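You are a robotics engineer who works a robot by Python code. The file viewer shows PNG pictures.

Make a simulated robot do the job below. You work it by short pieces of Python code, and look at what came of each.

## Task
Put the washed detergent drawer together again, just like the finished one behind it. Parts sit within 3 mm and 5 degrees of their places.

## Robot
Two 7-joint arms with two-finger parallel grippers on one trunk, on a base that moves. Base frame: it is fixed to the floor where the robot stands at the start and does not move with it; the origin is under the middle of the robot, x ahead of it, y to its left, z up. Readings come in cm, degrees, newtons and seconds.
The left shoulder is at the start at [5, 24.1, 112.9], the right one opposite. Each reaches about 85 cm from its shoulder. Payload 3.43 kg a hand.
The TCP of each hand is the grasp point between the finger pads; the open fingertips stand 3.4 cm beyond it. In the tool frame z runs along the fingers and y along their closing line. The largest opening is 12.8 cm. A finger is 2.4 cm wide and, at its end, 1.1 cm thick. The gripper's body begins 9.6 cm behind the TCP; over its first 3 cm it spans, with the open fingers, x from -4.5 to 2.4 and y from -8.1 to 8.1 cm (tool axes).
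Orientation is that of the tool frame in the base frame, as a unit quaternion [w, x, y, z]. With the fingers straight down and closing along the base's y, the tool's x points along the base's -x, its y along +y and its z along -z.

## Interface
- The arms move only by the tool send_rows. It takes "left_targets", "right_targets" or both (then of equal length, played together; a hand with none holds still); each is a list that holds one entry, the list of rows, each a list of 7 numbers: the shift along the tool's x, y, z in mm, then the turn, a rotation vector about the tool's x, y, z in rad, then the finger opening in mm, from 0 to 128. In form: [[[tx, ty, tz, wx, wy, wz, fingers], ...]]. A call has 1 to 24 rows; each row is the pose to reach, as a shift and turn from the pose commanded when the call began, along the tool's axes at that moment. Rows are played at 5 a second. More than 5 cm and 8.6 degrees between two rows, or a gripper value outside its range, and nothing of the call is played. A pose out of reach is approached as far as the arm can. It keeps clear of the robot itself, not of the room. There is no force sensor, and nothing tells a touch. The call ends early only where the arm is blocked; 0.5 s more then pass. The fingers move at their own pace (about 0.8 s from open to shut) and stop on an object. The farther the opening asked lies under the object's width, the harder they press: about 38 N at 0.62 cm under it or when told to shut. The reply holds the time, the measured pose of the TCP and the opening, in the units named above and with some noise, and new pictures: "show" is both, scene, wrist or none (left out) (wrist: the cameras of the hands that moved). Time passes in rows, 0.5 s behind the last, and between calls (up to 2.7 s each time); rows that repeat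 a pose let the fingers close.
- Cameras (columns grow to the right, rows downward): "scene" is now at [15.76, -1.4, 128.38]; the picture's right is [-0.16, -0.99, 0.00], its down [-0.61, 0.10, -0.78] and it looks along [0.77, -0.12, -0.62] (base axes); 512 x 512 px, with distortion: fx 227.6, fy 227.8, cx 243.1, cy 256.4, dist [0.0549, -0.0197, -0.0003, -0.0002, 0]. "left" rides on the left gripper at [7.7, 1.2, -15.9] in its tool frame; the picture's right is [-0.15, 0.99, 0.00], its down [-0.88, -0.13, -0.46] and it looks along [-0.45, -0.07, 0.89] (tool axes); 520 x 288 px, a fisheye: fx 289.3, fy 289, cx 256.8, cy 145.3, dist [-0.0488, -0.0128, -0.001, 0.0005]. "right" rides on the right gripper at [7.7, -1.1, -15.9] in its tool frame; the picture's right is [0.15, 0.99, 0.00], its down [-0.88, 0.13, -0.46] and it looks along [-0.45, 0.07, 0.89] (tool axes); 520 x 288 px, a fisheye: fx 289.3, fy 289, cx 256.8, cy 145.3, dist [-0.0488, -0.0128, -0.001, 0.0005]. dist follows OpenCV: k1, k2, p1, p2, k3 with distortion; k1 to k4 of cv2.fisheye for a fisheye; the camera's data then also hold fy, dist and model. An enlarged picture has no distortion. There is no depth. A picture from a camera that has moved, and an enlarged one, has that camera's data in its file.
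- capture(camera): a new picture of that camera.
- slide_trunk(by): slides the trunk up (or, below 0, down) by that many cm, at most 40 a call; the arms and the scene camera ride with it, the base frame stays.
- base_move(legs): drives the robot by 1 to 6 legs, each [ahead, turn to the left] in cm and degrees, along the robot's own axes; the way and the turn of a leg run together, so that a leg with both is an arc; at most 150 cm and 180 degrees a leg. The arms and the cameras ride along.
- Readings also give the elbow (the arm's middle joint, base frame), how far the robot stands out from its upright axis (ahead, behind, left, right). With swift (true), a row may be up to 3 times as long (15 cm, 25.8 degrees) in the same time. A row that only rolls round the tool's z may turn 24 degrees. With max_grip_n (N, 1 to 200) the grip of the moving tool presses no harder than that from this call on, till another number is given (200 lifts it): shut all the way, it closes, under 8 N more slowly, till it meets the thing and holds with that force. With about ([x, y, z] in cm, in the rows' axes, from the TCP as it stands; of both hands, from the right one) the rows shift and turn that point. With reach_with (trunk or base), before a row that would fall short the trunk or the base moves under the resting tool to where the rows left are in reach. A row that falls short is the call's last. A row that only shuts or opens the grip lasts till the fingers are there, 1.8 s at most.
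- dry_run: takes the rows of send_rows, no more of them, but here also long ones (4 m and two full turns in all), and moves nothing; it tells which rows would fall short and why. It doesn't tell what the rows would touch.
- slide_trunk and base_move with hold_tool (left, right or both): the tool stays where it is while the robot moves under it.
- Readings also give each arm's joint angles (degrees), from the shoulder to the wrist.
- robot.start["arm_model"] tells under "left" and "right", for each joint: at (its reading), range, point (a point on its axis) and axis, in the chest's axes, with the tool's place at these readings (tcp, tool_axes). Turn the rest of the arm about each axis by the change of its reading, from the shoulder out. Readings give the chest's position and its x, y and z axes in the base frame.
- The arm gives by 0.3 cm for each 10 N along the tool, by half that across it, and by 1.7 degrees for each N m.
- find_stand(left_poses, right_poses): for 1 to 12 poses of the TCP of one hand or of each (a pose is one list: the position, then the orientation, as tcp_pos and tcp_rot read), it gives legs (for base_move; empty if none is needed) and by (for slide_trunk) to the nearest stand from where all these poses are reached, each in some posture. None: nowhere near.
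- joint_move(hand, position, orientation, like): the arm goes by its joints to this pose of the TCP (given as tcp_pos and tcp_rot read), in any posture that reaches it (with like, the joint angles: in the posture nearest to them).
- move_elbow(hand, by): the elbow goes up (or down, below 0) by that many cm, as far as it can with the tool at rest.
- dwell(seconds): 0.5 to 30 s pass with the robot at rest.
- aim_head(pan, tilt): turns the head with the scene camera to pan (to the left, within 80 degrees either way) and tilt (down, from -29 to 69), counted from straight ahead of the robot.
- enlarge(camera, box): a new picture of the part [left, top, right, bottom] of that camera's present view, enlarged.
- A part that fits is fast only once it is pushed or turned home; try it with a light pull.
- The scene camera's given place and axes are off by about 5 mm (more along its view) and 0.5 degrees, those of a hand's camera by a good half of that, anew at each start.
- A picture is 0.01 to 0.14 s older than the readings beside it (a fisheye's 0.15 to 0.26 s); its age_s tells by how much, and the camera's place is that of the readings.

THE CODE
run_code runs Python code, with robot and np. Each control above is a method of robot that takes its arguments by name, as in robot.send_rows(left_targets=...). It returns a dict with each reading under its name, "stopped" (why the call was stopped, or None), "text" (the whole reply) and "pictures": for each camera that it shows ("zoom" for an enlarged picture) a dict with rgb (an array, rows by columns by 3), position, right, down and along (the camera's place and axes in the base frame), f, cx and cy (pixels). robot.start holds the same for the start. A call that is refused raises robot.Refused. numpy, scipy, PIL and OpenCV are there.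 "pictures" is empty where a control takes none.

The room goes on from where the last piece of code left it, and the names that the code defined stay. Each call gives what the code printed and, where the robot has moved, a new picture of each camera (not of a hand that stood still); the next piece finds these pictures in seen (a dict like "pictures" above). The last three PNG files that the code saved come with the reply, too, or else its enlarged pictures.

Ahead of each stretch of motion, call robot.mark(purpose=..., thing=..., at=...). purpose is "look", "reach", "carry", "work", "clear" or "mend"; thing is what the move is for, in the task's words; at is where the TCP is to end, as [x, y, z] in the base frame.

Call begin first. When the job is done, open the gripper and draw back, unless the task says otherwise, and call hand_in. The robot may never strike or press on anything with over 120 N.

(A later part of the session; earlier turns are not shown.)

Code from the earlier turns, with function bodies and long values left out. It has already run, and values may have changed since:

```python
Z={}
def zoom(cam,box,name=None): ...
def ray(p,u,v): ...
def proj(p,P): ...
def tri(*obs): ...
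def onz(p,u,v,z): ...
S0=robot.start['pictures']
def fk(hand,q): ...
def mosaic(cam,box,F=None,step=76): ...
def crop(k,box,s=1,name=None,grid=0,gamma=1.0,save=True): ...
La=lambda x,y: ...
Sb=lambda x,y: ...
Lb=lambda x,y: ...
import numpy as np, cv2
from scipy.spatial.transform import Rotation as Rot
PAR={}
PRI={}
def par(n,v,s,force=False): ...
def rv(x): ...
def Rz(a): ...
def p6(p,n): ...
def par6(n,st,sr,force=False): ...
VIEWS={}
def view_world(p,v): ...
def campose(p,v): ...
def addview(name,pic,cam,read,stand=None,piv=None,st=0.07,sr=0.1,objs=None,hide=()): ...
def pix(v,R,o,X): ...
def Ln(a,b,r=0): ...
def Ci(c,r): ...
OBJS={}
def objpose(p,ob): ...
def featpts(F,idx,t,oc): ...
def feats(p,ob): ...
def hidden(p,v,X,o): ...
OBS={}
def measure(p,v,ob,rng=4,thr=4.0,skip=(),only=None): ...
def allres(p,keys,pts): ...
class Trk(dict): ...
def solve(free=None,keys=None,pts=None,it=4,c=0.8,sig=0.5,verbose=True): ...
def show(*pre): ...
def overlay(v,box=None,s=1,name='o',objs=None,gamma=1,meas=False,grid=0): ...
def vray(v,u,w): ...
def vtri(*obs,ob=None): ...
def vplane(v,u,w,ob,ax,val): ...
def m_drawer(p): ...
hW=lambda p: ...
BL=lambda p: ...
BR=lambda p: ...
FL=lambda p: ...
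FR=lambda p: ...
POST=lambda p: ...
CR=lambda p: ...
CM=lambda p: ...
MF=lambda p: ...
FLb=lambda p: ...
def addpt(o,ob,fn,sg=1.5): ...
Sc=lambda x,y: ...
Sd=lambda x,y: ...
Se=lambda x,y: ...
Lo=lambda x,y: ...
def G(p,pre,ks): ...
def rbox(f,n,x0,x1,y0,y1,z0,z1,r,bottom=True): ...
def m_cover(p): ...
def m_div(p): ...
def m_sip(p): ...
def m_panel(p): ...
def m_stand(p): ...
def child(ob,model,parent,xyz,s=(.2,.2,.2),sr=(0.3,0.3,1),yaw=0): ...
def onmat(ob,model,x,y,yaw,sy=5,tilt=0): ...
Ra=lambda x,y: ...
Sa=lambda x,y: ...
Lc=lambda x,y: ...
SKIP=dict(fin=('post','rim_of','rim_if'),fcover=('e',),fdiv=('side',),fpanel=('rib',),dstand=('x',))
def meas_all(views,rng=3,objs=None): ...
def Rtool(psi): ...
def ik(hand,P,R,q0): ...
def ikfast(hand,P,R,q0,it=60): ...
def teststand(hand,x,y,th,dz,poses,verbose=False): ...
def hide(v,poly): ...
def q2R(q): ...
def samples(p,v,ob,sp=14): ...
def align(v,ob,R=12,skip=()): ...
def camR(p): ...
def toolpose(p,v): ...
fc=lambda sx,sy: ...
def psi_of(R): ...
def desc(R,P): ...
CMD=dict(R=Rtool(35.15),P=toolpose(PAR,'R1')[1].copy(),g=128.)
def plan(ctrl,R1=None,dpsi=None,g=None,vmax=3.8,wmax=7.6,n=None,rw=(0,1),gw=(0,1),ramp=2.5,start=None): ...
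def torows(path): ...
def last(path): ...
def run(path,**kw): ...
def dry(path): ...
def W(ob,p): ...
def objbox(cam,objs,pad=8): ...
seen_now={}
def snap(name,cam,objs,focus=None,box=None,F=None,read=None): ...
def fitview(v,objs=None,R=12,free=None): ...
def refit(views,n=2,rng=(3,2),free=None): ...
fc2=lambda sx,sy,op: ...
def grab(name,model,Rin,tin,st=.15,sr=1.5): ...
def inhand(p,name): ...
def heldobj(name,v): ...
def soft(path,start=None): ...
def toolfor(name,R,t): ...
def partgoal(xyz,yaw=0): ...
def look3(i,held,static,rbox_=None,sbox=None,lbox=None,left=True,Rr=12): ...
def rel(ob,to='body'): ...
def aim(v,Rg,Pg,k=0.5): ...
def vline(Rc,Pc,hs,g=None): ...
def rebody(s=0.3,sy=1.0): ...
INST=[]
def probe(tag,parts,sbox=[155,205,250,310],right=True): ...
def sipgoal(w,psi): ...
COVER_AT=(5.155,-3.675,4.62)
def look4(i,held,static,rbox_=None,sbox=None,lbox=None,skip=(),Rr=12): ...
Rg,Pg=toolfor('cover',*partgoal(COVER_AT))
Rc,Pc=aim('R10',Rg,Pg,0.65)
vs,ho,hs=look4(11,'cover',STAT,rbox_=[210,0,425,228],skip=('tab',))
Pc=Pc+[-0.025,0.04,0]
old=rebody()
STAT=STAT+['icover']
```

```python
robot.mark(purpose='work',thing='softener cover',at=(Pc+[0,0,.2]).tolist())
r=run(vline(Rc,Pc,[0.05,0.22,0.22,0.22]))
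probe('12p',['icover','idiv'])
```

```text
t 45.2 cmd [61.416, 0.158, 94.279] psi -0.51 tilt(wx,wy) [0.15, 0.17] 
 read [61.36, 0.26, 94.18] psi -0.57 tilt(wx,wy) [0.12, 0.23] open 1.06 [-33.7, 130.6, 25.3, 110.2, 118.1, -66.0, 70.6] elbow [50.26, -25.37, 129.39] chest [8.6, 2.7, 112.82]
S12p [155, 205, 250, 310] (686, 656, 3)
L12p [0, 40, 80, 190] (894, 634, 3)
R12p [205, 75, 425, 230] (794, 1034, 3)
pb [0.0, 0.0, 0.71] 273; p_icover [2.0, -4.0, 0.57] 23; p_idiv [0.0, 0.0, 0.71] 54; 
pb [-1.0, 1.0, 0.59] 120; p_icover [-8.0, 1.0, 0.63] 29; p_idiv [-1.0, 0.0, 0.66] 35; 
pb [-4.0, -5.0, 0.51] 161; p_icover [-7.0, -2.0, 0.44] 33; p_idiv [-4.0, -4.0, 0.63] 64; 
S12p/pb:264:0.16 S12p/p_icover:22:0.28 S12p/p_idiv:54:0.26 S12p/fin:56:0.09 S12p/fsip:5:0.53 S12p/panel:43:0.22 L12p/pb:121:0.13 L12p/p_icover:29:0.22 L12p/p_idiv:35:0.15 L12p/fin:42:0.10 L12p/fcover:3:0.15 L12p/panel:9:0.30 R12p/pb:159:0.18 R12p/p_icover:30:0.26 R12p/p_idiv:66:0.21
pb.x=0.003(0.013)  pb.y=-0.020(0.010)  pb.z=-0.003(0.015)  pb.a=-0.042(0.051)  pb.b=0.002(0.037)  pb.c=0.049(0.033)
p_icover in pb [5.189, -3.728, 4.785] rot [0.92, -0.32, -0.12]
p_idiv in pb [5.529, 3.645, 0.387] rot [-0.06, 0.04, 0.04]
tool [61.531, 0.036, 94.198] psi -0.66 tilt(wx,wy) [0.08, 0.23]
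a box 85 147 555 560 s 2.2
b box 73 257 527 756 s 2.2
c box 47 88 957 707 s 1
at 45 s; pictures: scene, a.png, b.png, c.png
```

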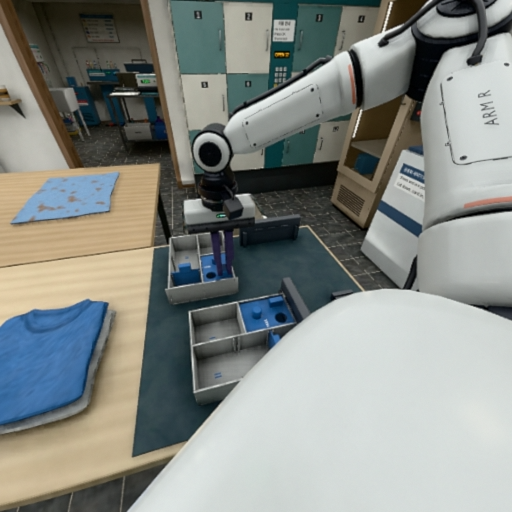

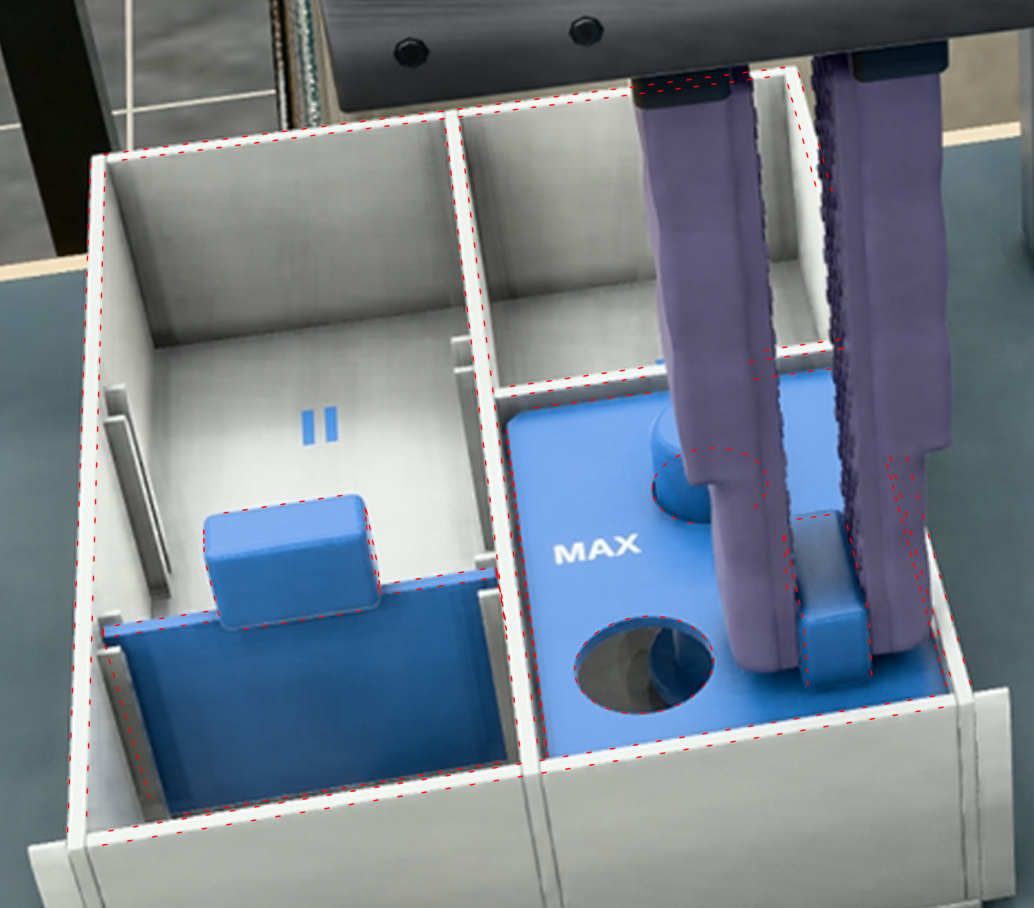

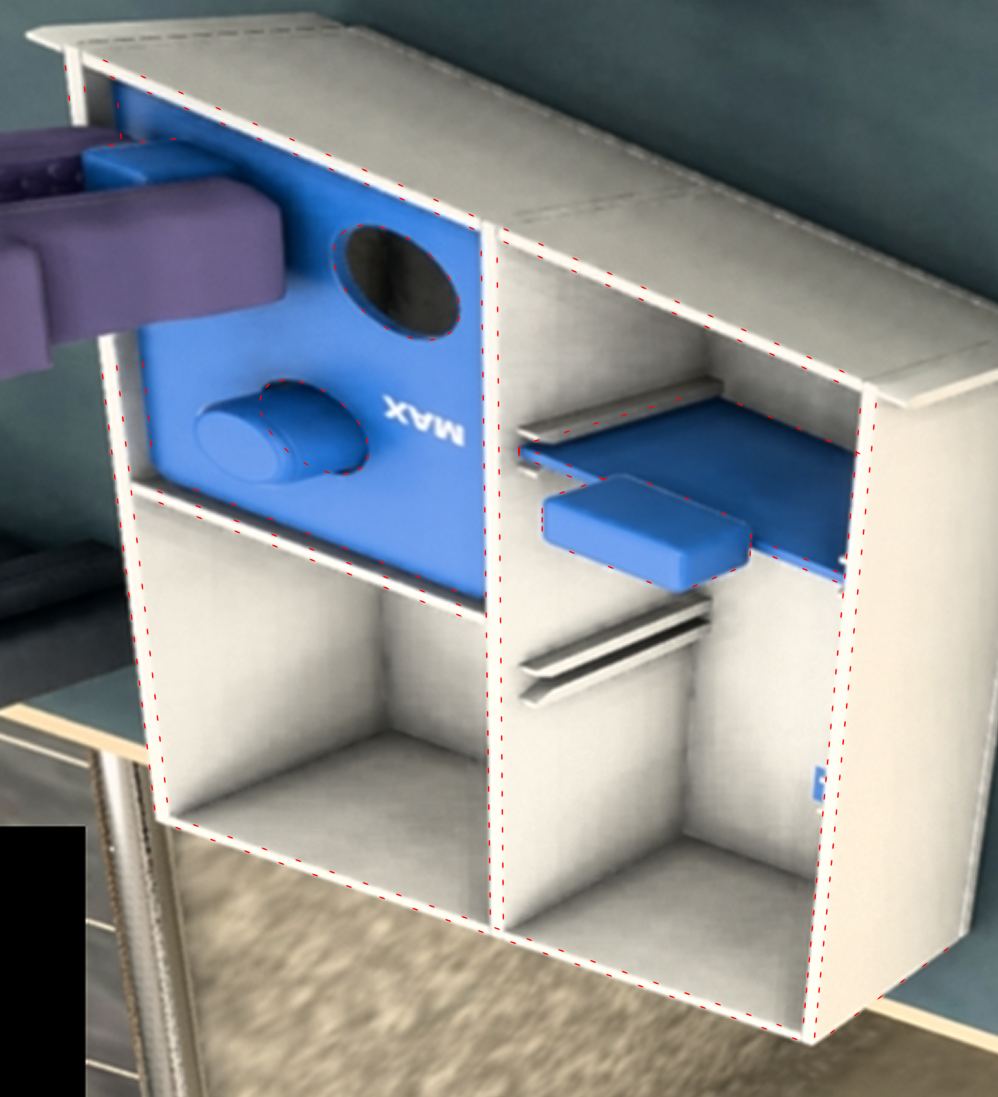

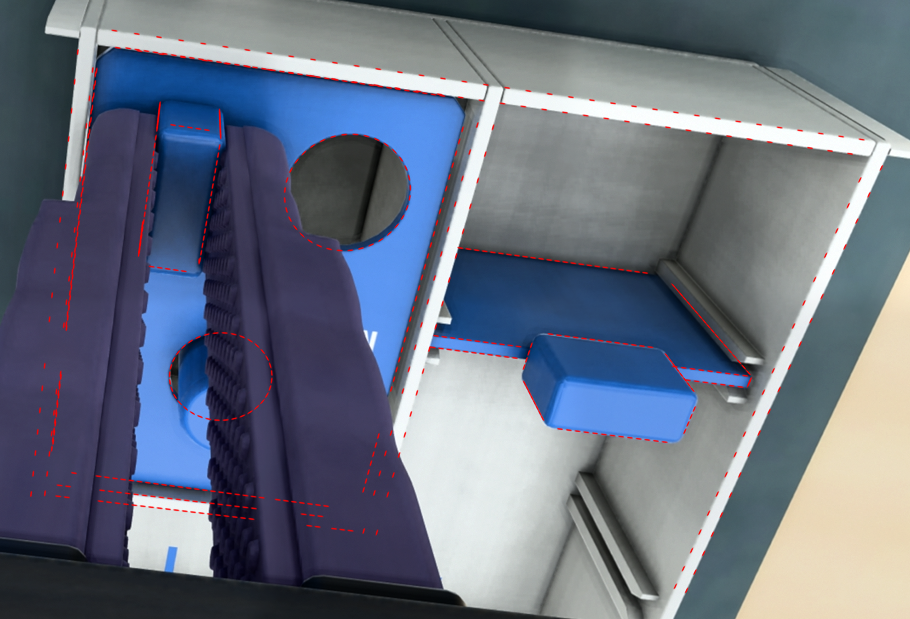

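```python
robot.mark(purpose='work',thing='softener cover',at=Pg.tolist())
r=run(vline(Rc,Pc,[-0.1,-0.45,-0.45,-0.1]))
robot.mark(purpose='clear',thing='softener cover',at=(Pc+[0,0,3]).tolist())
r=run(vline(Rc,Pc,[-0.05],g=17)+vline(Rc,Pc,[0.4],g=17)+vline(Rc,Pc,[1.5],g=18)+vline(Rc,Pc,[3.0],g=22))
show('p.','panel','fpanel')
G4=W('panel',(-PAR['p.T']/2,0,6.05+3.35));print(G4)
P0=CMD['P'].copy();psi4=PAR['panel.yaw']+90
pa=soft(plan([P0+[1,-1,2.2],[69,-7.5,101],G4+[-.5,0.5,7],G4+[0,0,3.8],G4],Rtool(psi4),g=42,vmax=3.6,ramp=3,rw=(0,.8)))
for p_ in pa: print(p_[0],round(psi_of(p_[1])))
dry(pa)
Rg,Pg=Rtool(89.4),W('body',(-1.04,0,9.5))
dry(pa[2::3]+[(G4,Rtool(psi4),42),(G4+[0,0,4],Rtool(psi4),42),(np.array([72,-13,103.]),Rtool(-45),42),(np.array([66,-6,104.]),Rtool(0),42),(np.array([60,1,104.]),Rtool(45),42),(Pg+[0,0,7],Rg,42),(Pg,Rg,42)])
```

```text
t 46.3 cmd [61.416, 0.158, 93.959] psi -0.51 tilt(wx,wy) [0.15, 0.17] 
 read [61.48, 0.35, 94.03] psi -0.69 tilt(wx,wy) [0.0, 0.23] open 1.06 [-34.1, 130.8, 25.3, 110.1, 118.1, -65.8, 70.6] elbow [50.44, -25.29, 128.9] chest [8.58, 2.7, 112.81]
t 48.2 cmd [61.416, 0.158, 97.059] psi -0.51 tilt(wx,wy) [0.15, 0.17] 
 read [61.37, 0.15, 97.08] psi -0.57 tilt(wx,wy) [0.0, 0.11] open 2.19 [-30.6, 130.8, 26.4, 109.2, 120.6, -70.0, 69.4] elbow [49.51, -25.66, 130.22] chest [8.59, 2.7, 112.83]
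p.T=1.981(0.006)  p.W=18.943(0.016)  p.H=7.997(0.009)  p.r=0.371(0.008)  p.yo=8.558(0.007)  p.yw=8.169(0.200)  p.yi=7.594(0.007)  p.xo=0.787(0.005)  p.xl=0.420(0.200)  p.hc=5.343(0.006)  p.yr=5.892(0.200)  p.xr=0.296(0.012)  p.zr=5.713(0.011)  fpanel.x=-0.044(0.008)  fpanel.y=0.010(0.004)  fpanel.z=0.109(0.007)  fpanel.a=0.000(0.000)  fpanel.b=-0.216(0.058)  fpanel.c=-0.023(0.022)  panel.x=77.043(0.026)  panel.y=-16.674(0.024)  panel.yaw=-180.050(0.048)  panel.tilt=0.000(0.000)
[ 78.03 -16.67  94.77]
[61.71 -0.13 97.57] -2
[62.4  -0.83 98.34] -7
[63.47 -1.91 99.08] -14
[64.65 -3.11 99.62] -20
[ 65.86  -4.33 100.03] -27
[ 67.09  -5.57 100.35] -34
[ 68.32  -6.82 100.61] -41
[ 69.55  -8.07 100.83] -48
[ 70.78  -9.32 101.02] -55
[ 72.02 -10.57 101.16] -61
[ 73.26 -11.83 101.24] -68
[ 74.5  -13.09 101.21] -75
[ 75.73 -14.34 101.02] -82
[ 76.92 -15.55 100.41] -89
[ 77.92 -16.56  97.83] -90
[ 78.03 -16.67  95.58] -90
[ 78.03 -16.67  95.01] -90
[ 78.03 -16.67  94.8 ] -90
[ 78.03 -16.67  94.77] -90
every row is in reach
every row is in reach
at 48 s; pictures: scene, right
```

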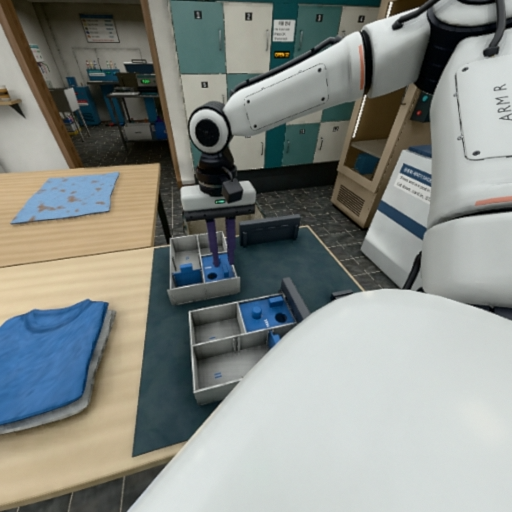

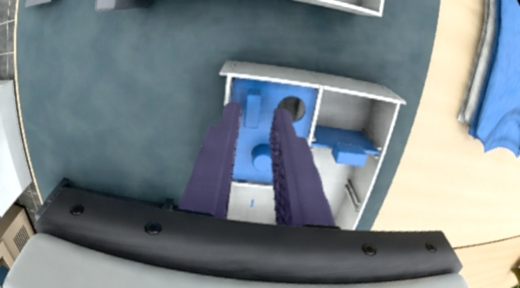

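```python
old=rebody(.7,3)
snap('S13','scene',STAT,box=[155,205,255,310]);snap('L13','left',STAT,box=[0,40,80,190]);snap('R13','right',STAT,box=[200,0,425,228],F=1100.)
PRI['n_R13.z']=(-.3,.5)
for v in ('S13','L13'): fitview(v,['body'],R=22)
solve(it=2,verbose=False);fitview('R13',['body'],R=25)
rel('body',old)
overlay('S13',objs=['body','icover','isip','idiv'],s=2.6,name='b')
```

```text
S13 [155, 205, 255, 310] (686, 672, 3)
L13 [0, 40, 80, 190] (894, 634, 3)
R13 [200, 0, 425, 228] (1195, 1150, 3)
body [10.0, 1.0, 0.53] 263; 
body [-8.0, -5.0, 0.45] 130; 
body [8.0, 6.0, 0.32] 130; 
body in body5 [-0.103, -0.421, 0.0] rot [0.0, 0.0, 0.05]
b box 87 148 556 561 s 2.6
at 48 s; pictures: b.png
```

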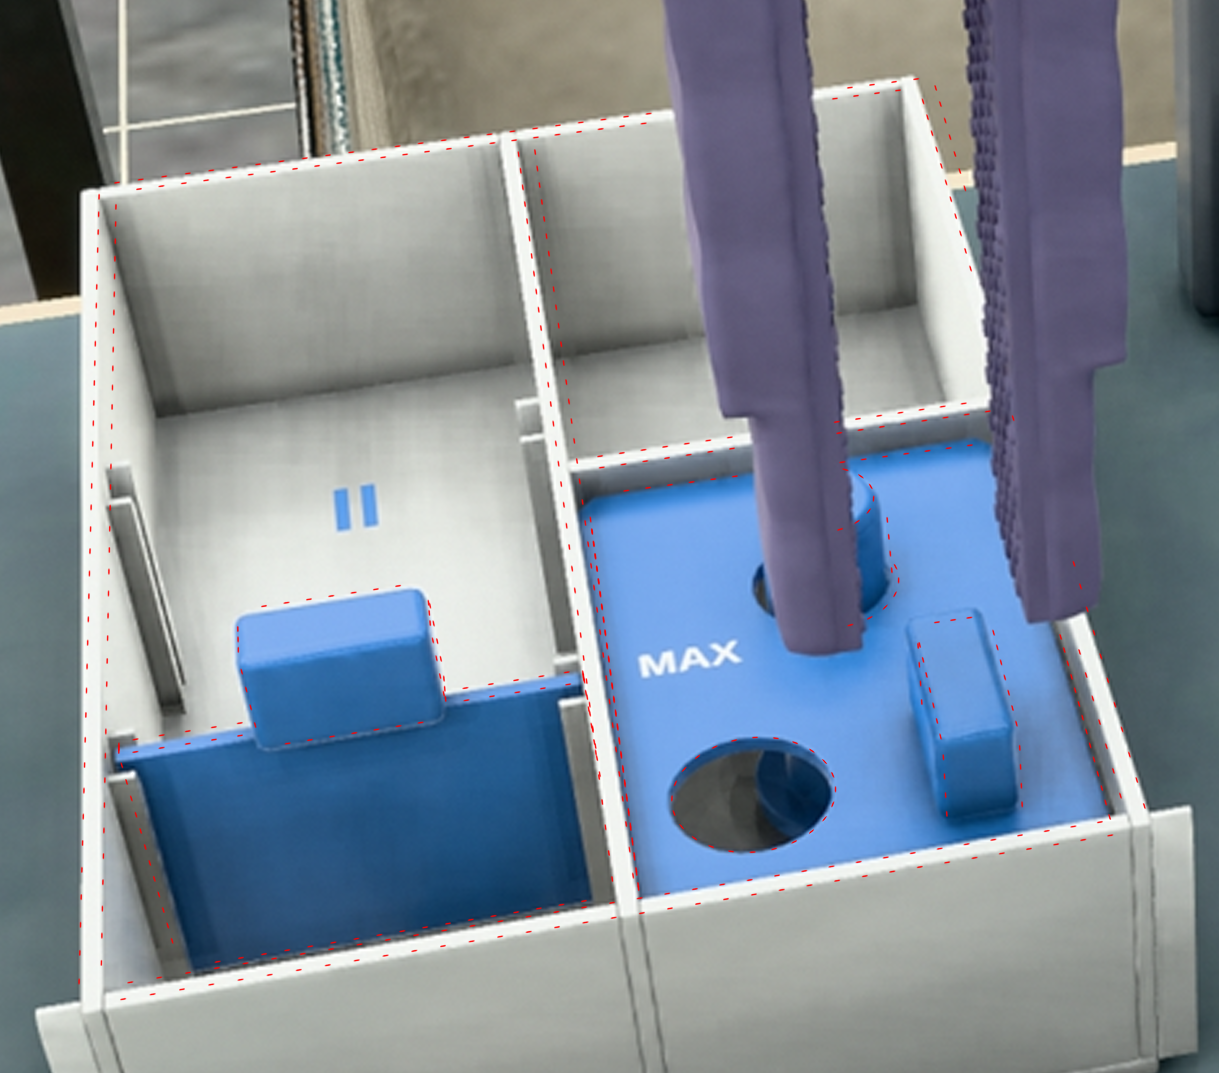

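```python
for k in [k for k in OBS if k[0] in('S13','L13','R13') or k[1].startswith('icover_')]: OBS.pop(k)
So=lambda x,y:('S13',87+x/2.6,148+y/2.6)
tp=[(o[0],'body',fn,o[1],o[2],1.) for o,fn in ((So(82,191),BL),(So(916,76),BR),(So(83,1008),FL),(So(1150,815),FR))]
for n in PAR:
    if n.startswith('n_S13') or n.startswith('n_L13') or n.startswith('n_R13'): PAR[n]=0
solve(free=['body.'],keys=[],pts=tp)
for v in ('S13','L13'): fitview(v,['body'],R=4);meas_all([v],3,['fin','panel'])
solve(it=2,verbose=False);fitview('R13',['body'],R=25);solve(it=2,verbose=False)
refit(['S13','L13','R13'],rng=(4,3,2));show('n_R13','body.')
rel('body',old);rel('icover');rel('idiv');rel('isip')
overlay('S13',objs=['body','icover','isip','idiv'],s=2.2,name='b');overlay('R13',objs=['body','icover','isip','idiv'],s=1.4,name='a')
```

```text
pts [1.2 1.3 0.2 1.4]
body [0.0, 2.0, 0.71] 273; 
body [0.0, -1.0, 0.59] 123; 
body [7.0, 4.0, 0.54] 174; 
S13/body:266:0.21 S13/fin:57:0.09 S13/panel:50:0.28 L13/body:124:0.15 L13/fin:42:0.11 L13/panel:8:0.35 R13/body:169:0.27 S13/fsip:9:0.25 S13/idiv:54:0.38 S13/isip:7:0.36 S13/icover:21:0.10 L13/fcover:3:0.19 L13/idiv:34:0.25 L13/isip:13:0.20 L13/icover:26:0.23 R13/fin:44:0.20 R13/idiv:65:0.32 R13/isip:21:0.46 R13/icover:26:0.27
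body.x=58.849(0.020)  body.y=5.019(0.021)  body.yaw=0.518(0.050)  n_R13.x=-0.037(0.018)  n_R13.y=-0.098(0.018)  n_R13.z=-0.089(0.018)  n_R13.a=-0.050(0.048)  n_R13.b=0.017(0.043)  n_R13.c=-0.106(0.032)
body in body5 [-0.169, -0.444, 0.0] rot [0.0, 0.0, 1.16]
icover in body [5.225, -3.607, 4.593] rot [0.07, -0.06, -0.31]
idiv in body [5.529, 3.637, 0.385] rot [-0.1, 0.05, -0.0]
isip in body [7.014, -3.801, 0.428] rot [0.05, -0.4, 0.0]
b box 87 148 557 564 s 2.2
a box 96 452 904 1099 s 1.4
at 48 s; pictures: b.png, a.png
```

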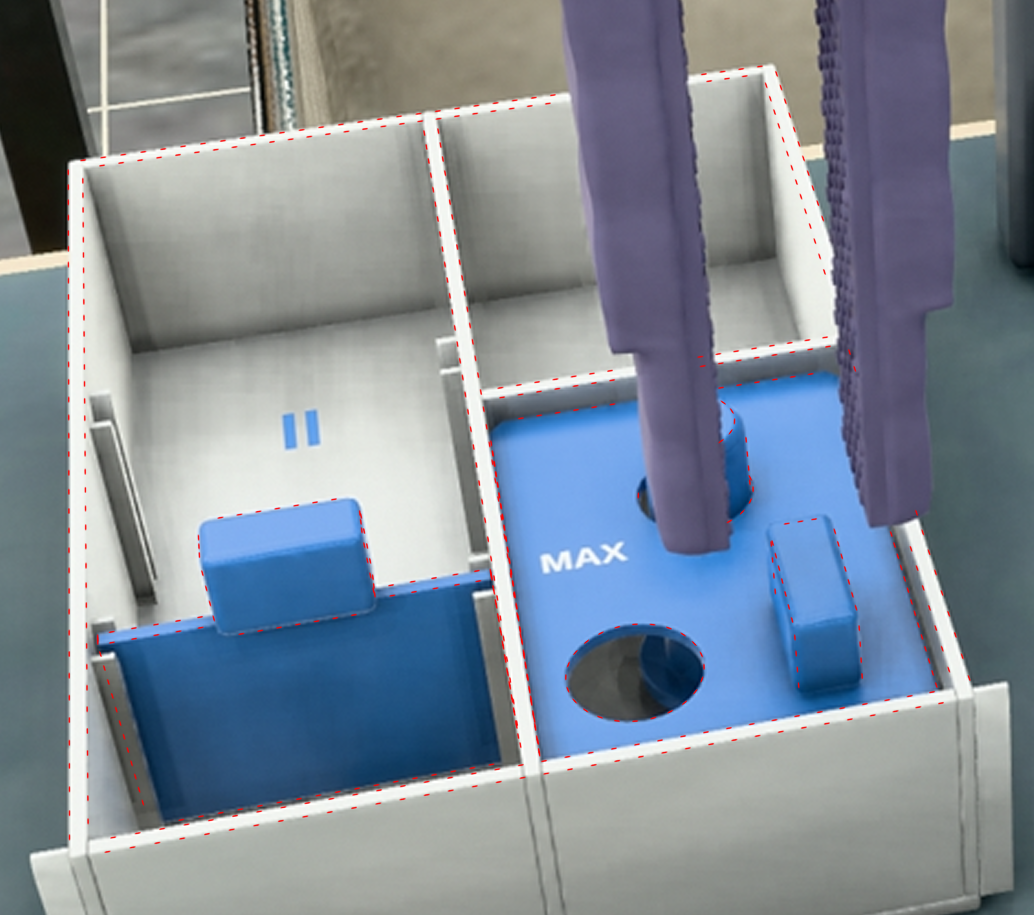

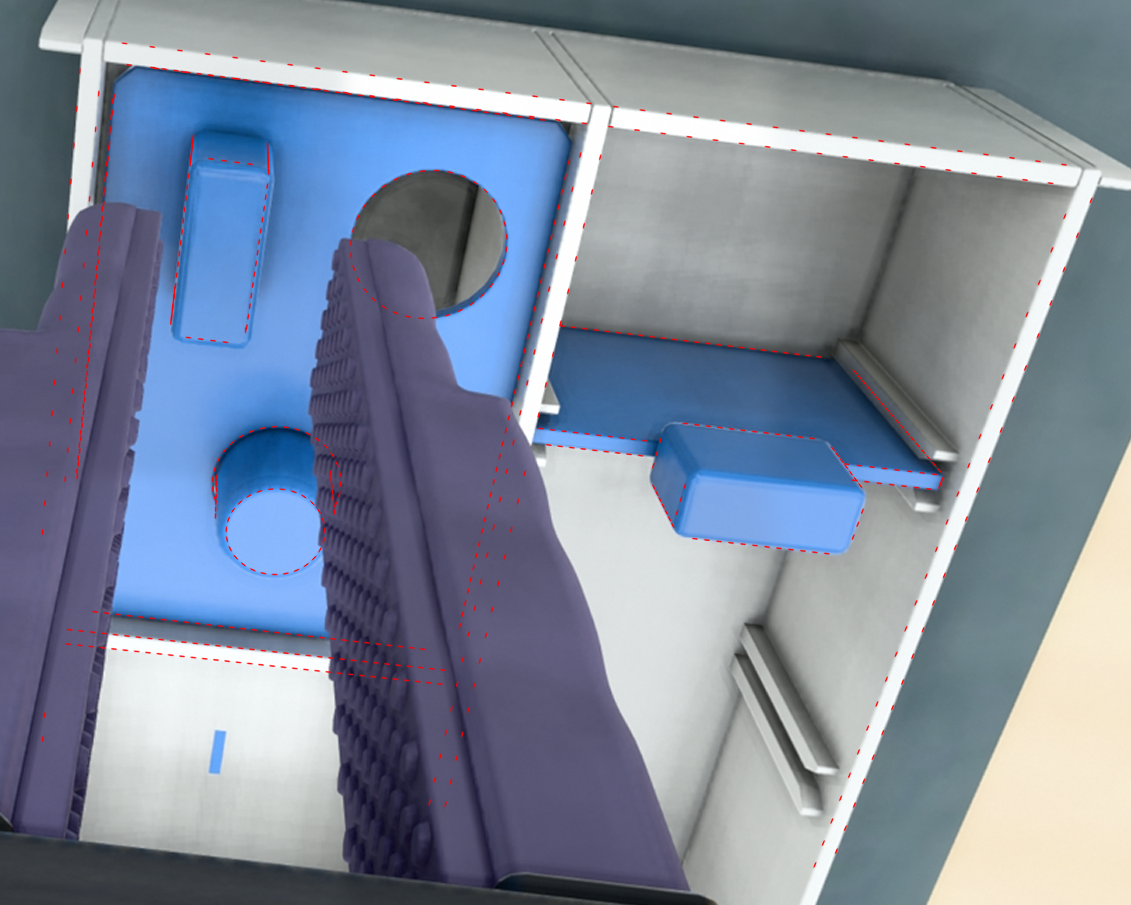

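```python
G4=W('panel',(-PAR['p.T']/2,0,6.1+3.35));psi4=PAR['panel.yaw']+90
pa=soft(plan([P0+[1,-1,2.2],[69,-7.5,101],G4+[-.5,0.5,7],G4+[0,0,4.2],G4],Rtool(psi4),vmax=3.6,ramp=3,rw=(0,.8)))
pa=[(P,R,42.) for P,R,g in pa];pa+=[(pa[-1][0],pa[-1][1],0.)]
robot.mark(purpose='reach',thing='front panel',at=G4.tolist())
r=run(pa,max_grip_n=45)
```

```text
t 53.0 cmd [78.042, -16.671, 94.818] psi -90.05 tilt(wx,wy) [0.0, -0.0] 
 read [78.06, -16.59, 94.76] psi -90.16 tilt(wx,wy) [-0.0, -0.16] open 1.94 [-36.6, 125.3, 9.8, 71.5, 128.3, -72.1, 115.3] elbow [51.22, -27.71, 126.13] chest [8.6, 2.7, 112.83]
at 53 s; pictures: scene, right
```

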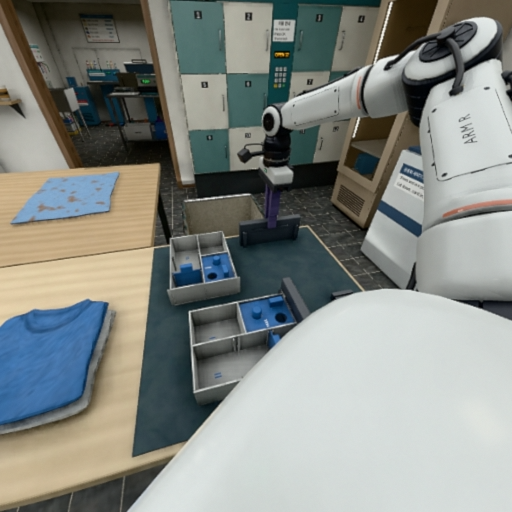

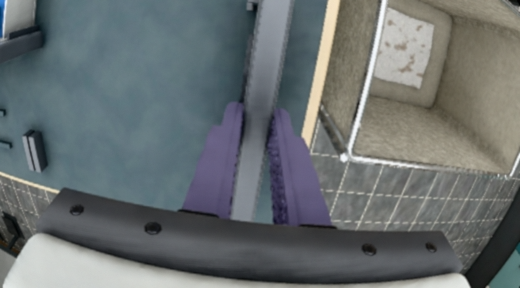

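```python
def mosaic(cam,box,F=None,step=76,extra=None):
    l,t,r_,b=box
    nx=int(np.ceil((r_-l)/step));ny=int(np.ceil((b-t)/step))
    xs=np.linspace(l,r_,nx+1);ys=np.linspace(t,b,ny+1)
    Wd,H=(512,512) if cam=='scene' else (520,288)
    bxs=[[max(0,int(xs[i]-3)),max(0,int(ys[j]-3)),min(Wd,int(xs[i+1]+4)),min(H,int(ys[j+1]+4))] for i in range(nx) for j in range(ny)]+list(EXTRA.get(cam,[]))
    tiles=[robot.enlarge(camera=cam,box=bx)['pictures']['zoom'] for bx in bxs]
    if F is None: F=1400. if cam=='scene' else 1700.
    lo=np.min([[(0-p['cx'])/p['f'],(0-p['cy'])/p['f']] for p in tiles],0)
    hi=np.max([[(p['rgb'].shape[1]-1-p['cx'])/p['f'],(p['rgb'].shape[0]-1-p['cy'])/p['f']] for p in tiles],0)
    sz=np.ceil((hi-lo)*F).astype(int);cx,cy=-lo*F
    acc=np.zeros((sz[1],sz[0],3),np.float32);wt=np.zeros((sz[1],sz[0]),np.float32)
    for p in tiles:
        s=F/p['f'];M=np.array([[s,0,cx-s*p['cx']],[0,s,cy-s*p['cy']]])
        h,w=p['rgb'].shape[:2]
        wx=np.minimum(np.arange(w),np.arange(w)[::-1]);wy=np.minimum(np.arange(h),np.arange(h)[::-1])
        ww=(np.minimum(wx[None],wy[:,None]).astype(np.float32))**2+1e-3
        im=cv2.warpAffine(p['rgb'].astype(np.float32),M,tuple(sz),flags=cv2.INTER_CUBIC,borderMode=cv2.BORDER_REPLICATE)
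        w2=cv2.warpAffine(ww,M,tuple(sz),flags=cv2.INTER_LINEAR)
        acc+=im*w2[...,None];wt+=w2
    rgb=np.clip(acc/np.maximum(wt,1e-6)[...,None],0,255).astype(np.uint8)
    p=tiles[0]
    return dict(rgb=rgb,position=p['position'],right=p['right'],down=p['down'],along=p['along'],f=F,cx=cx,cy=cy,cam=cam)
EXTRA={'right':[[230,0,315,16]]}
Rin=Rtool(-90).T@Rz(180)
grab('panel','panel',Rin,-Rin@np.array([-PAR['p.T']/2,0,9.45]),st=.2,sr=1.0)
STAT=[o for o in STAT if o!='panel']
snap('R14','right',STAT,box=[215,0,315,228],F=1100.);ho=heldobj('panel','R14');VIEWS['R14']['objs'].append(ho)
snap('S14','scene',STAT+[ho],box=[155,205,310,320]);snap('L14','left',STAT+[ho],box=[0,40,80,190])
fitview('R14',[ho],R=6);fitview('S14',['body',ho],R=6);fitview('L14',['body'],R=4)
refit(['R14','S14','L14'])
show('n_R14','h_panel','body.');print('tool',desc(*toolpose(PAR,'R14')));print('cmd',desc(CMD['R'],CMD['P']))
R,t=objpose(PAR,ho);print(t,np.degrees(Rot.from_matrix(R).as_euler('xyz')),W('panel',(0,0,0)))
overlay('R14',objs=[ho],s=1.6,name='a',meas=True,gamma=.7);overlay('S14',objs=[ho],s=3,name='b',gamma=.6,meas=True)
crop('S14',[60,440,640,680],2.4,'c',grid=50)
```

```text
R14 [215, 0, 315, 228] (1112, 586, 3)
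S14 [155, 205, 310, 320] (872, 990, 3)
L14 [0, 40, 80, 190] (894, 634, 3)
hpanel@R14 [1.0, -4.0, 0.54] 146; 
body [0.0, 0.0, 0.73] 309; hpanel@R14 [-1.0, -2.0, 0.45] 136; 
body [-1.0, 0.0, 0.53] 120; 
R14/hpanel@R14:141:0.27 S14/body:306:0.19 S14/hpanel@R14:117:0.26 L14/body:119:0.28 S14/fin:149:0.14 S14/fcover:43:0.22 S14/fdiv:5:0.10 S14/fsip:22:0.25 S14/fpanel:30:0.16 S14/idiv:54:0.42 S14/isip:20:0.27 S14/icover:27:0.13 L14/fin:39:0.14 L14/fcover:3:0.14 L14/idiv:34:0.20 L14/isip:10:0.78 L14/icover:26:0.18 L14/hpanel@R14:8:0.37
body.x=58.853(0.019)  body.y=5.017(0.020)  body.yaw=0.509(0.047)  h_panel.x=0.054(0.018)  h_panel.y=0.014(0.017)  h_panel.z=-0.177(0.071)  h_panel.a=0.059(0.053)  h_panel.b=0.106(0.073)  h_panel.c=-0.084(0.056)  n_R14.x=-0.030(0.032)  n_R14.y=-0.002(0.029)  n_R14.z=-0.060(0.036)  n_R14.a=-0.021(0.067)  n_R14.b=0.018(0.074)  n_R14.c=0.009(0.062)
tool [78.015, -16.724, 94.642] psi -90.06 tilt(wx,wy) [-0.02, -0.1]
cmd [78.042, -16.671, 94.818] psi -90.05 tilt(wx,wy) [0.0, -0.0]
[ 77.05 -16.66  85.37] [  -0.08    0.05 -179.98] [ 77.06 -16.67  85.35]
a box 161 24 445 1028 s 1.395
b box 498 108 938 375 s 3
at 53 s; pictures: a.png, b.png, c.png
```

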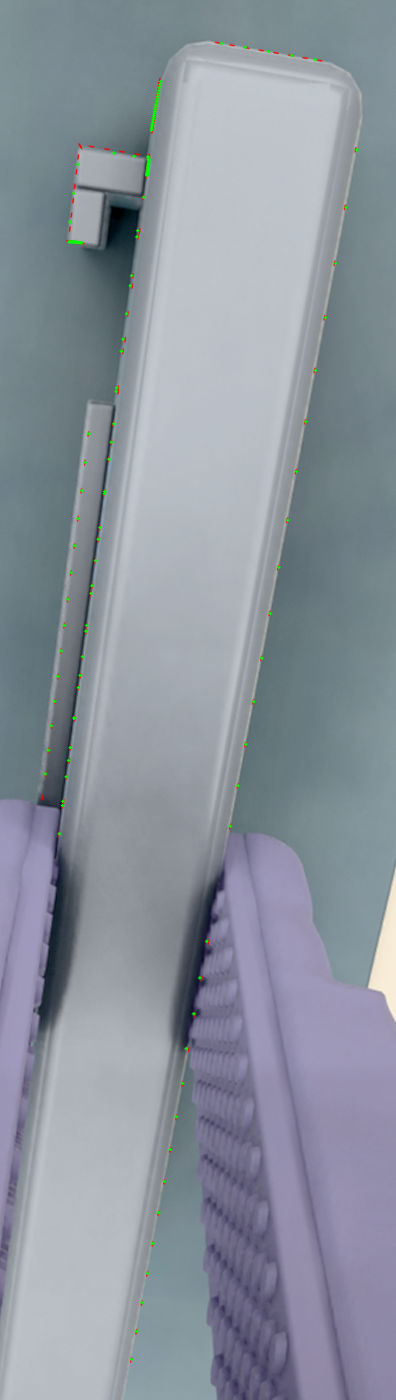

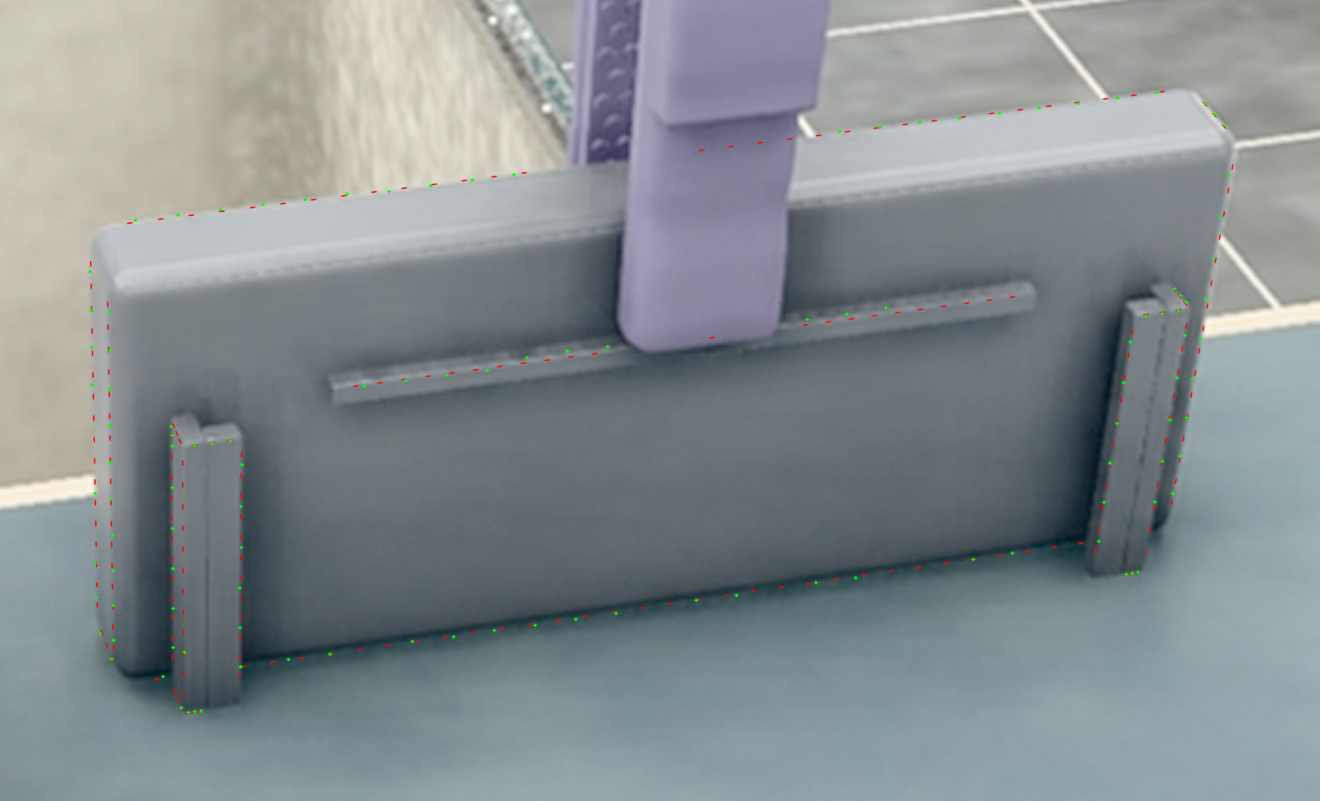

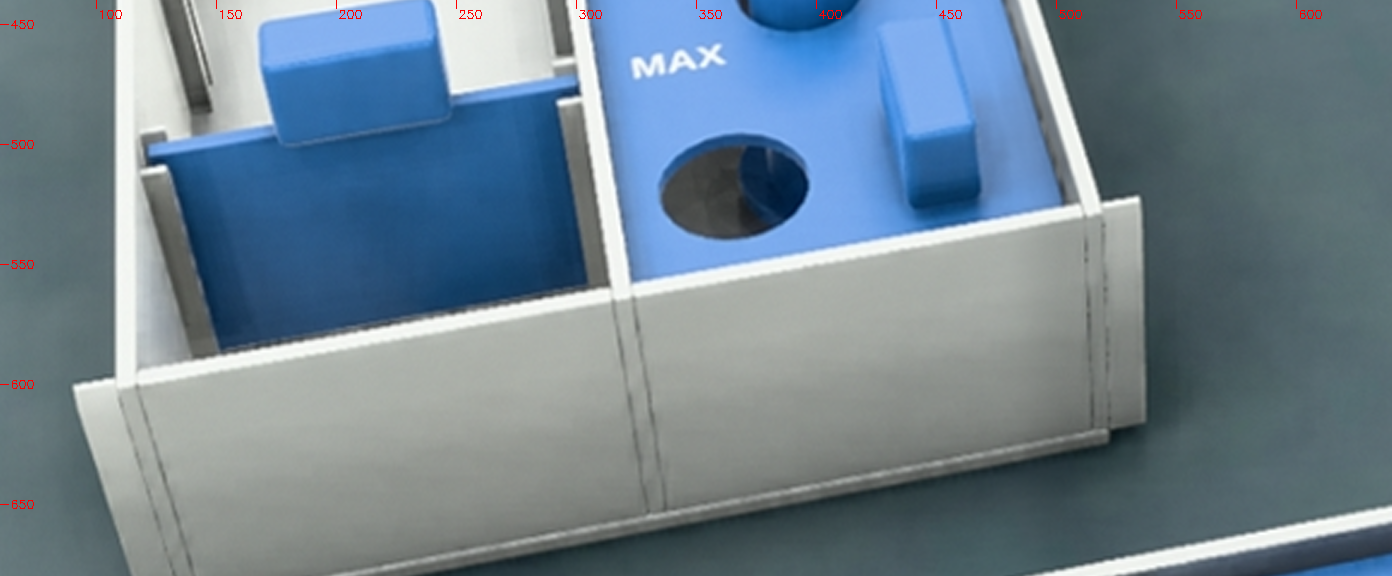

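```python
print('flange tips',vplane('S14',90.4,600.4,'body',0,0.11),vplane('S14',535.4,522.1,'body',0,0.11),vtri(('S14',535.4,522.1),('R13',96+39/1.4,452+46/1.4),ob='body'))
Ro=lambda x,y:('R14',161+x/1.395,24+y/1.395)
print('channel',[vplane(*Ro(*q),ho,2,5.34) for q in ((80,150),(146,156),(143,194),(109,193),(105,247),(72,243))])
print('bin rim',tri((S0['scene'],186,201),(Z['S1'],200,8)), onz(seen_now['right'],345,157,75))
PAN_AT=(-0.09,0,0.11)
Rg,Pg=toolfor('panel',*partgoal(PAN_AT));print(desc(Rg,Pg))
P0=CMD['P'].copy();top=Pg+[0,0,8.0]
dps=np.array([0,3.5,7.5]+[8.45]*19+[6.3,2.6]);tot=(psi_of(Rg)-psi_of(CMD['R']))%360;dps*=tot/dps.sum();print(tot,dps.max())
pos=plan([P0+[0,0,4],P0+[-1,.7,9],[68,-7,104.6],top+[1,-1,1.5],top],Rtool(psi_of(CMD['R'])),n=24,ramp=3)
ang=np.cumsum(dps);rest=Rot.from_matrix(Rg@(Rz(tot)@CMD['R']).T).as_rotvec()
pa=[(p_[0],rv(rest*a/tot)@Rz(a)@CMD['R'],0.) for p_,a in zip(pos,ang)]
Ri,ti=inhand(PAR,'panel')
for P,R,g in pa:
    e=np.array([[0,-9.5,0],[0,9.5,0]])@(R@Ri).T+R@ti+P;print(P,round(psi_of(R)),e[0],e[1])
dry(pa)
```

```text
flange tips [0.11 8.1  5.58] [ 0.11 -8.12  5.53] (array([ 0.19, -8.12,  5.45]), [0.02, 0.02])
channel [array([ 0.76, -8.51,  5.34]), array([ 0.03, -8.55,  5.34]), array([ 0.01, -8.18,  5.34]), array([ 0.39, -8.14,  5.34]), array([ 0.36, -7.59,  5.34]), array([ 0.73, -7.58,  5.34])]
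bin rim (array([118.86,   9.11,  82.33]), [0.39, 0.39]) [ 92.77 -27.08  75.  ]
[57.786, 5.061, 94.734] psi 90.42 tilt(wx,wy) [0.11, 0.06]
180.47256705814618 8.451056756117124
[ 78.04 -16.67  95.25] -90 [77.05 -7.1  86.  ] [ 77.06 -26.1   85.96]
[ 78.01 -16.65  96.41] -87 [76.44 -7.16 87.16] [ 77.61 -26.12  87.12]
[ 77.89 -16.55  97.98] -79 [75.09 -7.35 88.73] [ 78.73 -26.    88.69]
[ 77.61 -16.32  99.59] -71 [73.49 -7.62 90.34] [ 79.82 -25.53  90.3 ]
[ 77.08 -15.85 101.08] -62 [71.72 -7.85 91.83] [ 80.62 -24.64  91.79]
[ 76.25 -15.09 102.28] -54 [69.77 -7.96 93.03] [ 81.04 -23.26  92.99]
[ 75.2  -14.09 103.09] -45 [67.75 -8.   93.84] [ 81.15 -21.47  93.79]
[ 74.08 -12.99 103.59] -37 [65.82 -8.06 94.35] [ 81.05 -19.42  94.3 ]
[ 72.94 -11.85 103.91] -28 [64.03 -8.18 94.66] [ 80.77 -17.17  94.62]
[ 71.79 -10.67 104.11] -20 [62.45 -8.35 94.87] [ 80.32 -14.79  94.82]
[ 70.65  -9.48 104.24] -11 [61.07 -8.55 94.99] [ 79.7  -12.29  94.94]
[ 69.52  -8.27 104.31] -3 [59.91 -8.77 95.07] [78.88 -9.73 95.02]
[ 68.4   -7.06 104.36] 5 [58.97 -8.95 95.11] [77.88 -7.12 95.06]
[ 67.29  -5.83 104.38] 14 [58.24 -9.09 95.13] [76.67 -4.5  95.08]
[ 66.19  -4.59 104.38] 22 [57.72 -9.15 95.13] [75.28 -1.89 95.09]
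[ 65.1   -3.35 104.37] 31 [57.39 -9.1  95.12] [73.69  0.66 95.08]
[ 64.02  -2.1  104.34] 39 [57.24 -8.92 95.08] [71.93  3.13 95.05]
[ 62.94  -0.85 104.28] 48 [57.23 -8.59 95.02] [69.99  5.48 94.99]
[ 61.86   0.4  104.18] 56 [57.36 -8.09 94.92] [67.91  7.7  94.9 ]
[ 60.79   1.65 104.04] 65 [57.58 -7.41 94.77] [65.7   9.77 94.76]
[ 59.72   2.89 103.81] 73 [57.88 -6.54 94.54] [63.39 11.64 94.53]
[ 58.71   4.05 103.45] 82 [58.28 -5.55 94.18] [61.05 13.25 94.18]
[ 58.01   4.83 102.99] 88 [58.63 -4.76 93.72] [59.33 14.23 93.72]
[ 57.79   5.06 102.73] 90 [58.85 -4.48 93.46] [58.68 14.52 93.46]
right hand would fall short: row 24 (row 24: joint 2, 7 at its end (1 is at the shoulder); short by 0.4 cm and 163.0 degrees; another posture of the arm reaches the last pose; with reach_with the robot looks for a place from which the rows are in reach)
at 53 s; pictures: scene
```

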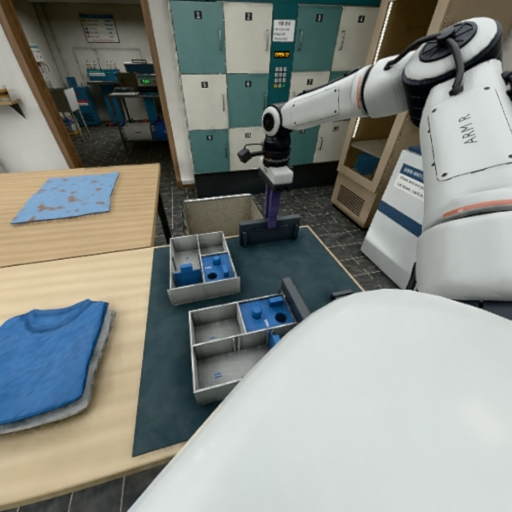

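```python
dps=np.array([0,3.5,7.3]+[8.3]*19+[5.5,2.0]);dps*=176/dps.sum();ang=np.cumsum(dps)
pa=[(p_[0],rv(rest*a/tot)@Rz(a)@CMD['R'],0.) for p_,a in zip(pos,ang)]
d=robot.dry_run(right_targets=[torows(pa)])['text'];print(d)
if 'every row' in d:
    robot.mark(purpose='carry',thing='front panel',at=Pg.tolist())
    r=run(pa)
    if not r['stopped']:
        pre=Pg+[0,0,5.8]
        pb=soft(plan([pre],Rg,n=4,rw=(0,.6)));pb+=[pb[-1]]
        r=run(pb)
```

```text
every row is in reach
t 58.1 cmd [57.786, 5.061, 102.734] psi 85.95 tilt(wx,wy) [0.1, 0.06] 
 read [57.68, 5.13, 102.52] psi 85.95 tilt(wx,wy) [-0.08, -0.08] open 1.94 [-34.9, 133.4, 43.9, 108.0, 122.9, -80.0, -7.3] elbow [50.3, -23.84, 130.37] chest [8.61, 2.7, 112.84]
t 59.6 cmd [57.786, 5.061, 100.534] psi 90.42 tilt(wx,wy) [0.11, 0.06] 
 read [57.76, 5.14, 100.62] psi 90.16 tilt(wx,wy) [0.0, -0.16] open 1.94 [-37.0, 132.9, 43.3, 109.6, 120.7, -77.5, -10.4] elbow [50.72, -23.62, 129.36] chest [8.61, 2.7, 112.84]
at 60 s; pictures: scene, right
```

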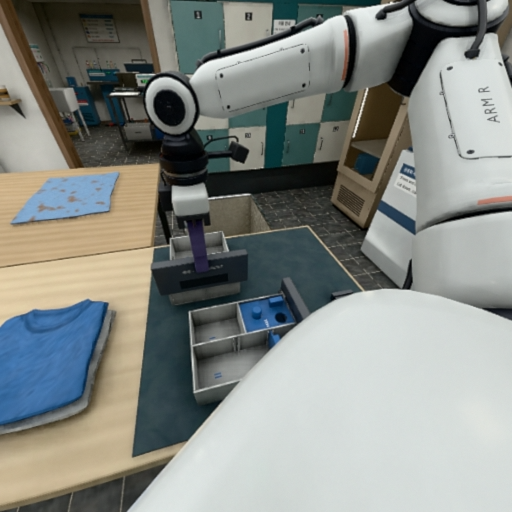

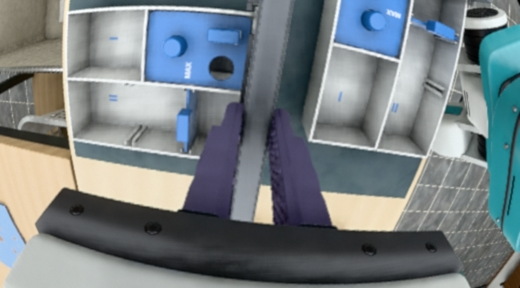

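```python
vs,ho,hs=look4(15,'panel',STAT,rbox_=[60,0,320,228],sbox=[145,220,262,330],lbox=[0,30,80,190],Rr=8)
overlay('R15',objs=['body',ho],s=1.3,name='a',gamma=.9);overlay('S15',objs=['body',hs],s=2,name='b',gamma=.8);overlay('L15',objs=['body',ho],s=2,name='c',gamma=.9)
```

```text
R15 [60, 0, 320, 228] (1291, 1438, 3)
S15 [145, 220, 262, 330] (742, 756, 3)
L15 [0, 30, 80, 190] (937, 666, 3)
body [4.0, 5.0, 0.66] 338; hpanel@R15 [0.0, 2.0, 0.47] 194; 
body [0.0, 0.0, 0.54] 90; hpanel@R15s [1.0, 0.0, 0.51] 98; 
body [-1.0, 0.0, 0.56] 79; hpanel@R15 [1.0, 1.0, 0.64] 41; 
R15/body:323:0.27 R15/hpanel@R15:177:0.68 S15/body:84:0.21 S15/hpanel@R15s:96:0.63 L15/body:79:0.14 L15/hpanel@R15:41:0.38 R15/fin:56:0.32 R15/idiv:61:0.65 R15/isip:24:0.15 R15/icover:34:0.57 S15/fin:111:0.06 S15/fcover:10:0.11 S15/fsip:22:0.30 L15/fin:58:0.17 L15/fcover:8:0.14 L15/fsip:3:0.75 L15/idiv:17:0.15 L15/isip:12:0.26 L15/icover:4:0.16
e15.x=0.004(0.023)  e15.y=0.008(0.010)  e15.z=-0.034(0.026)  e15.a=0.000(0.000)  e15.b=0.000(0.000)  e15.c=0.000(0.000)  n_R15.x=0.089(0.021)  n_R15.y=-0.048(0.022)  n_R15.z=-0.037(0.016)  n_R15.a=-0.111(0.040)  n_R15.b=0.021(0.034)  n_R15.c=-0.049(0.027)
tool [57.917, 4.993, 100.5] psi 90.03 tilt(wx,wy) [-0.03, -0.19]
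cmd  [57.786, 5.061, 100.534] psi 90.42 tilt(wx,wy) [0.11, 0.06]
h_panel.x=0.054(0.016)  h_panel.y=0.003(0.016)  h_panel.z=-0.132(0.065)  h_panel.a=0.118(0.042)  h_panel.b=0.064(0.058)  h_panel.c=0.003(0.047)
hpanel@R15 in body [0.121, -0.093, 5.834] rot [-0.09, -0.31, -0.48]
hpanel@R15s in body [0.125, -0.084, 5.799] rot [-0.09, -0.31, -0.48]
a box 87 94 1305 1101 s 1.149
b box 21 69 675 522 s 2
c box -14 227 559 806 s 2
at 60 s; pictures: a.png, b.png, c.png
```

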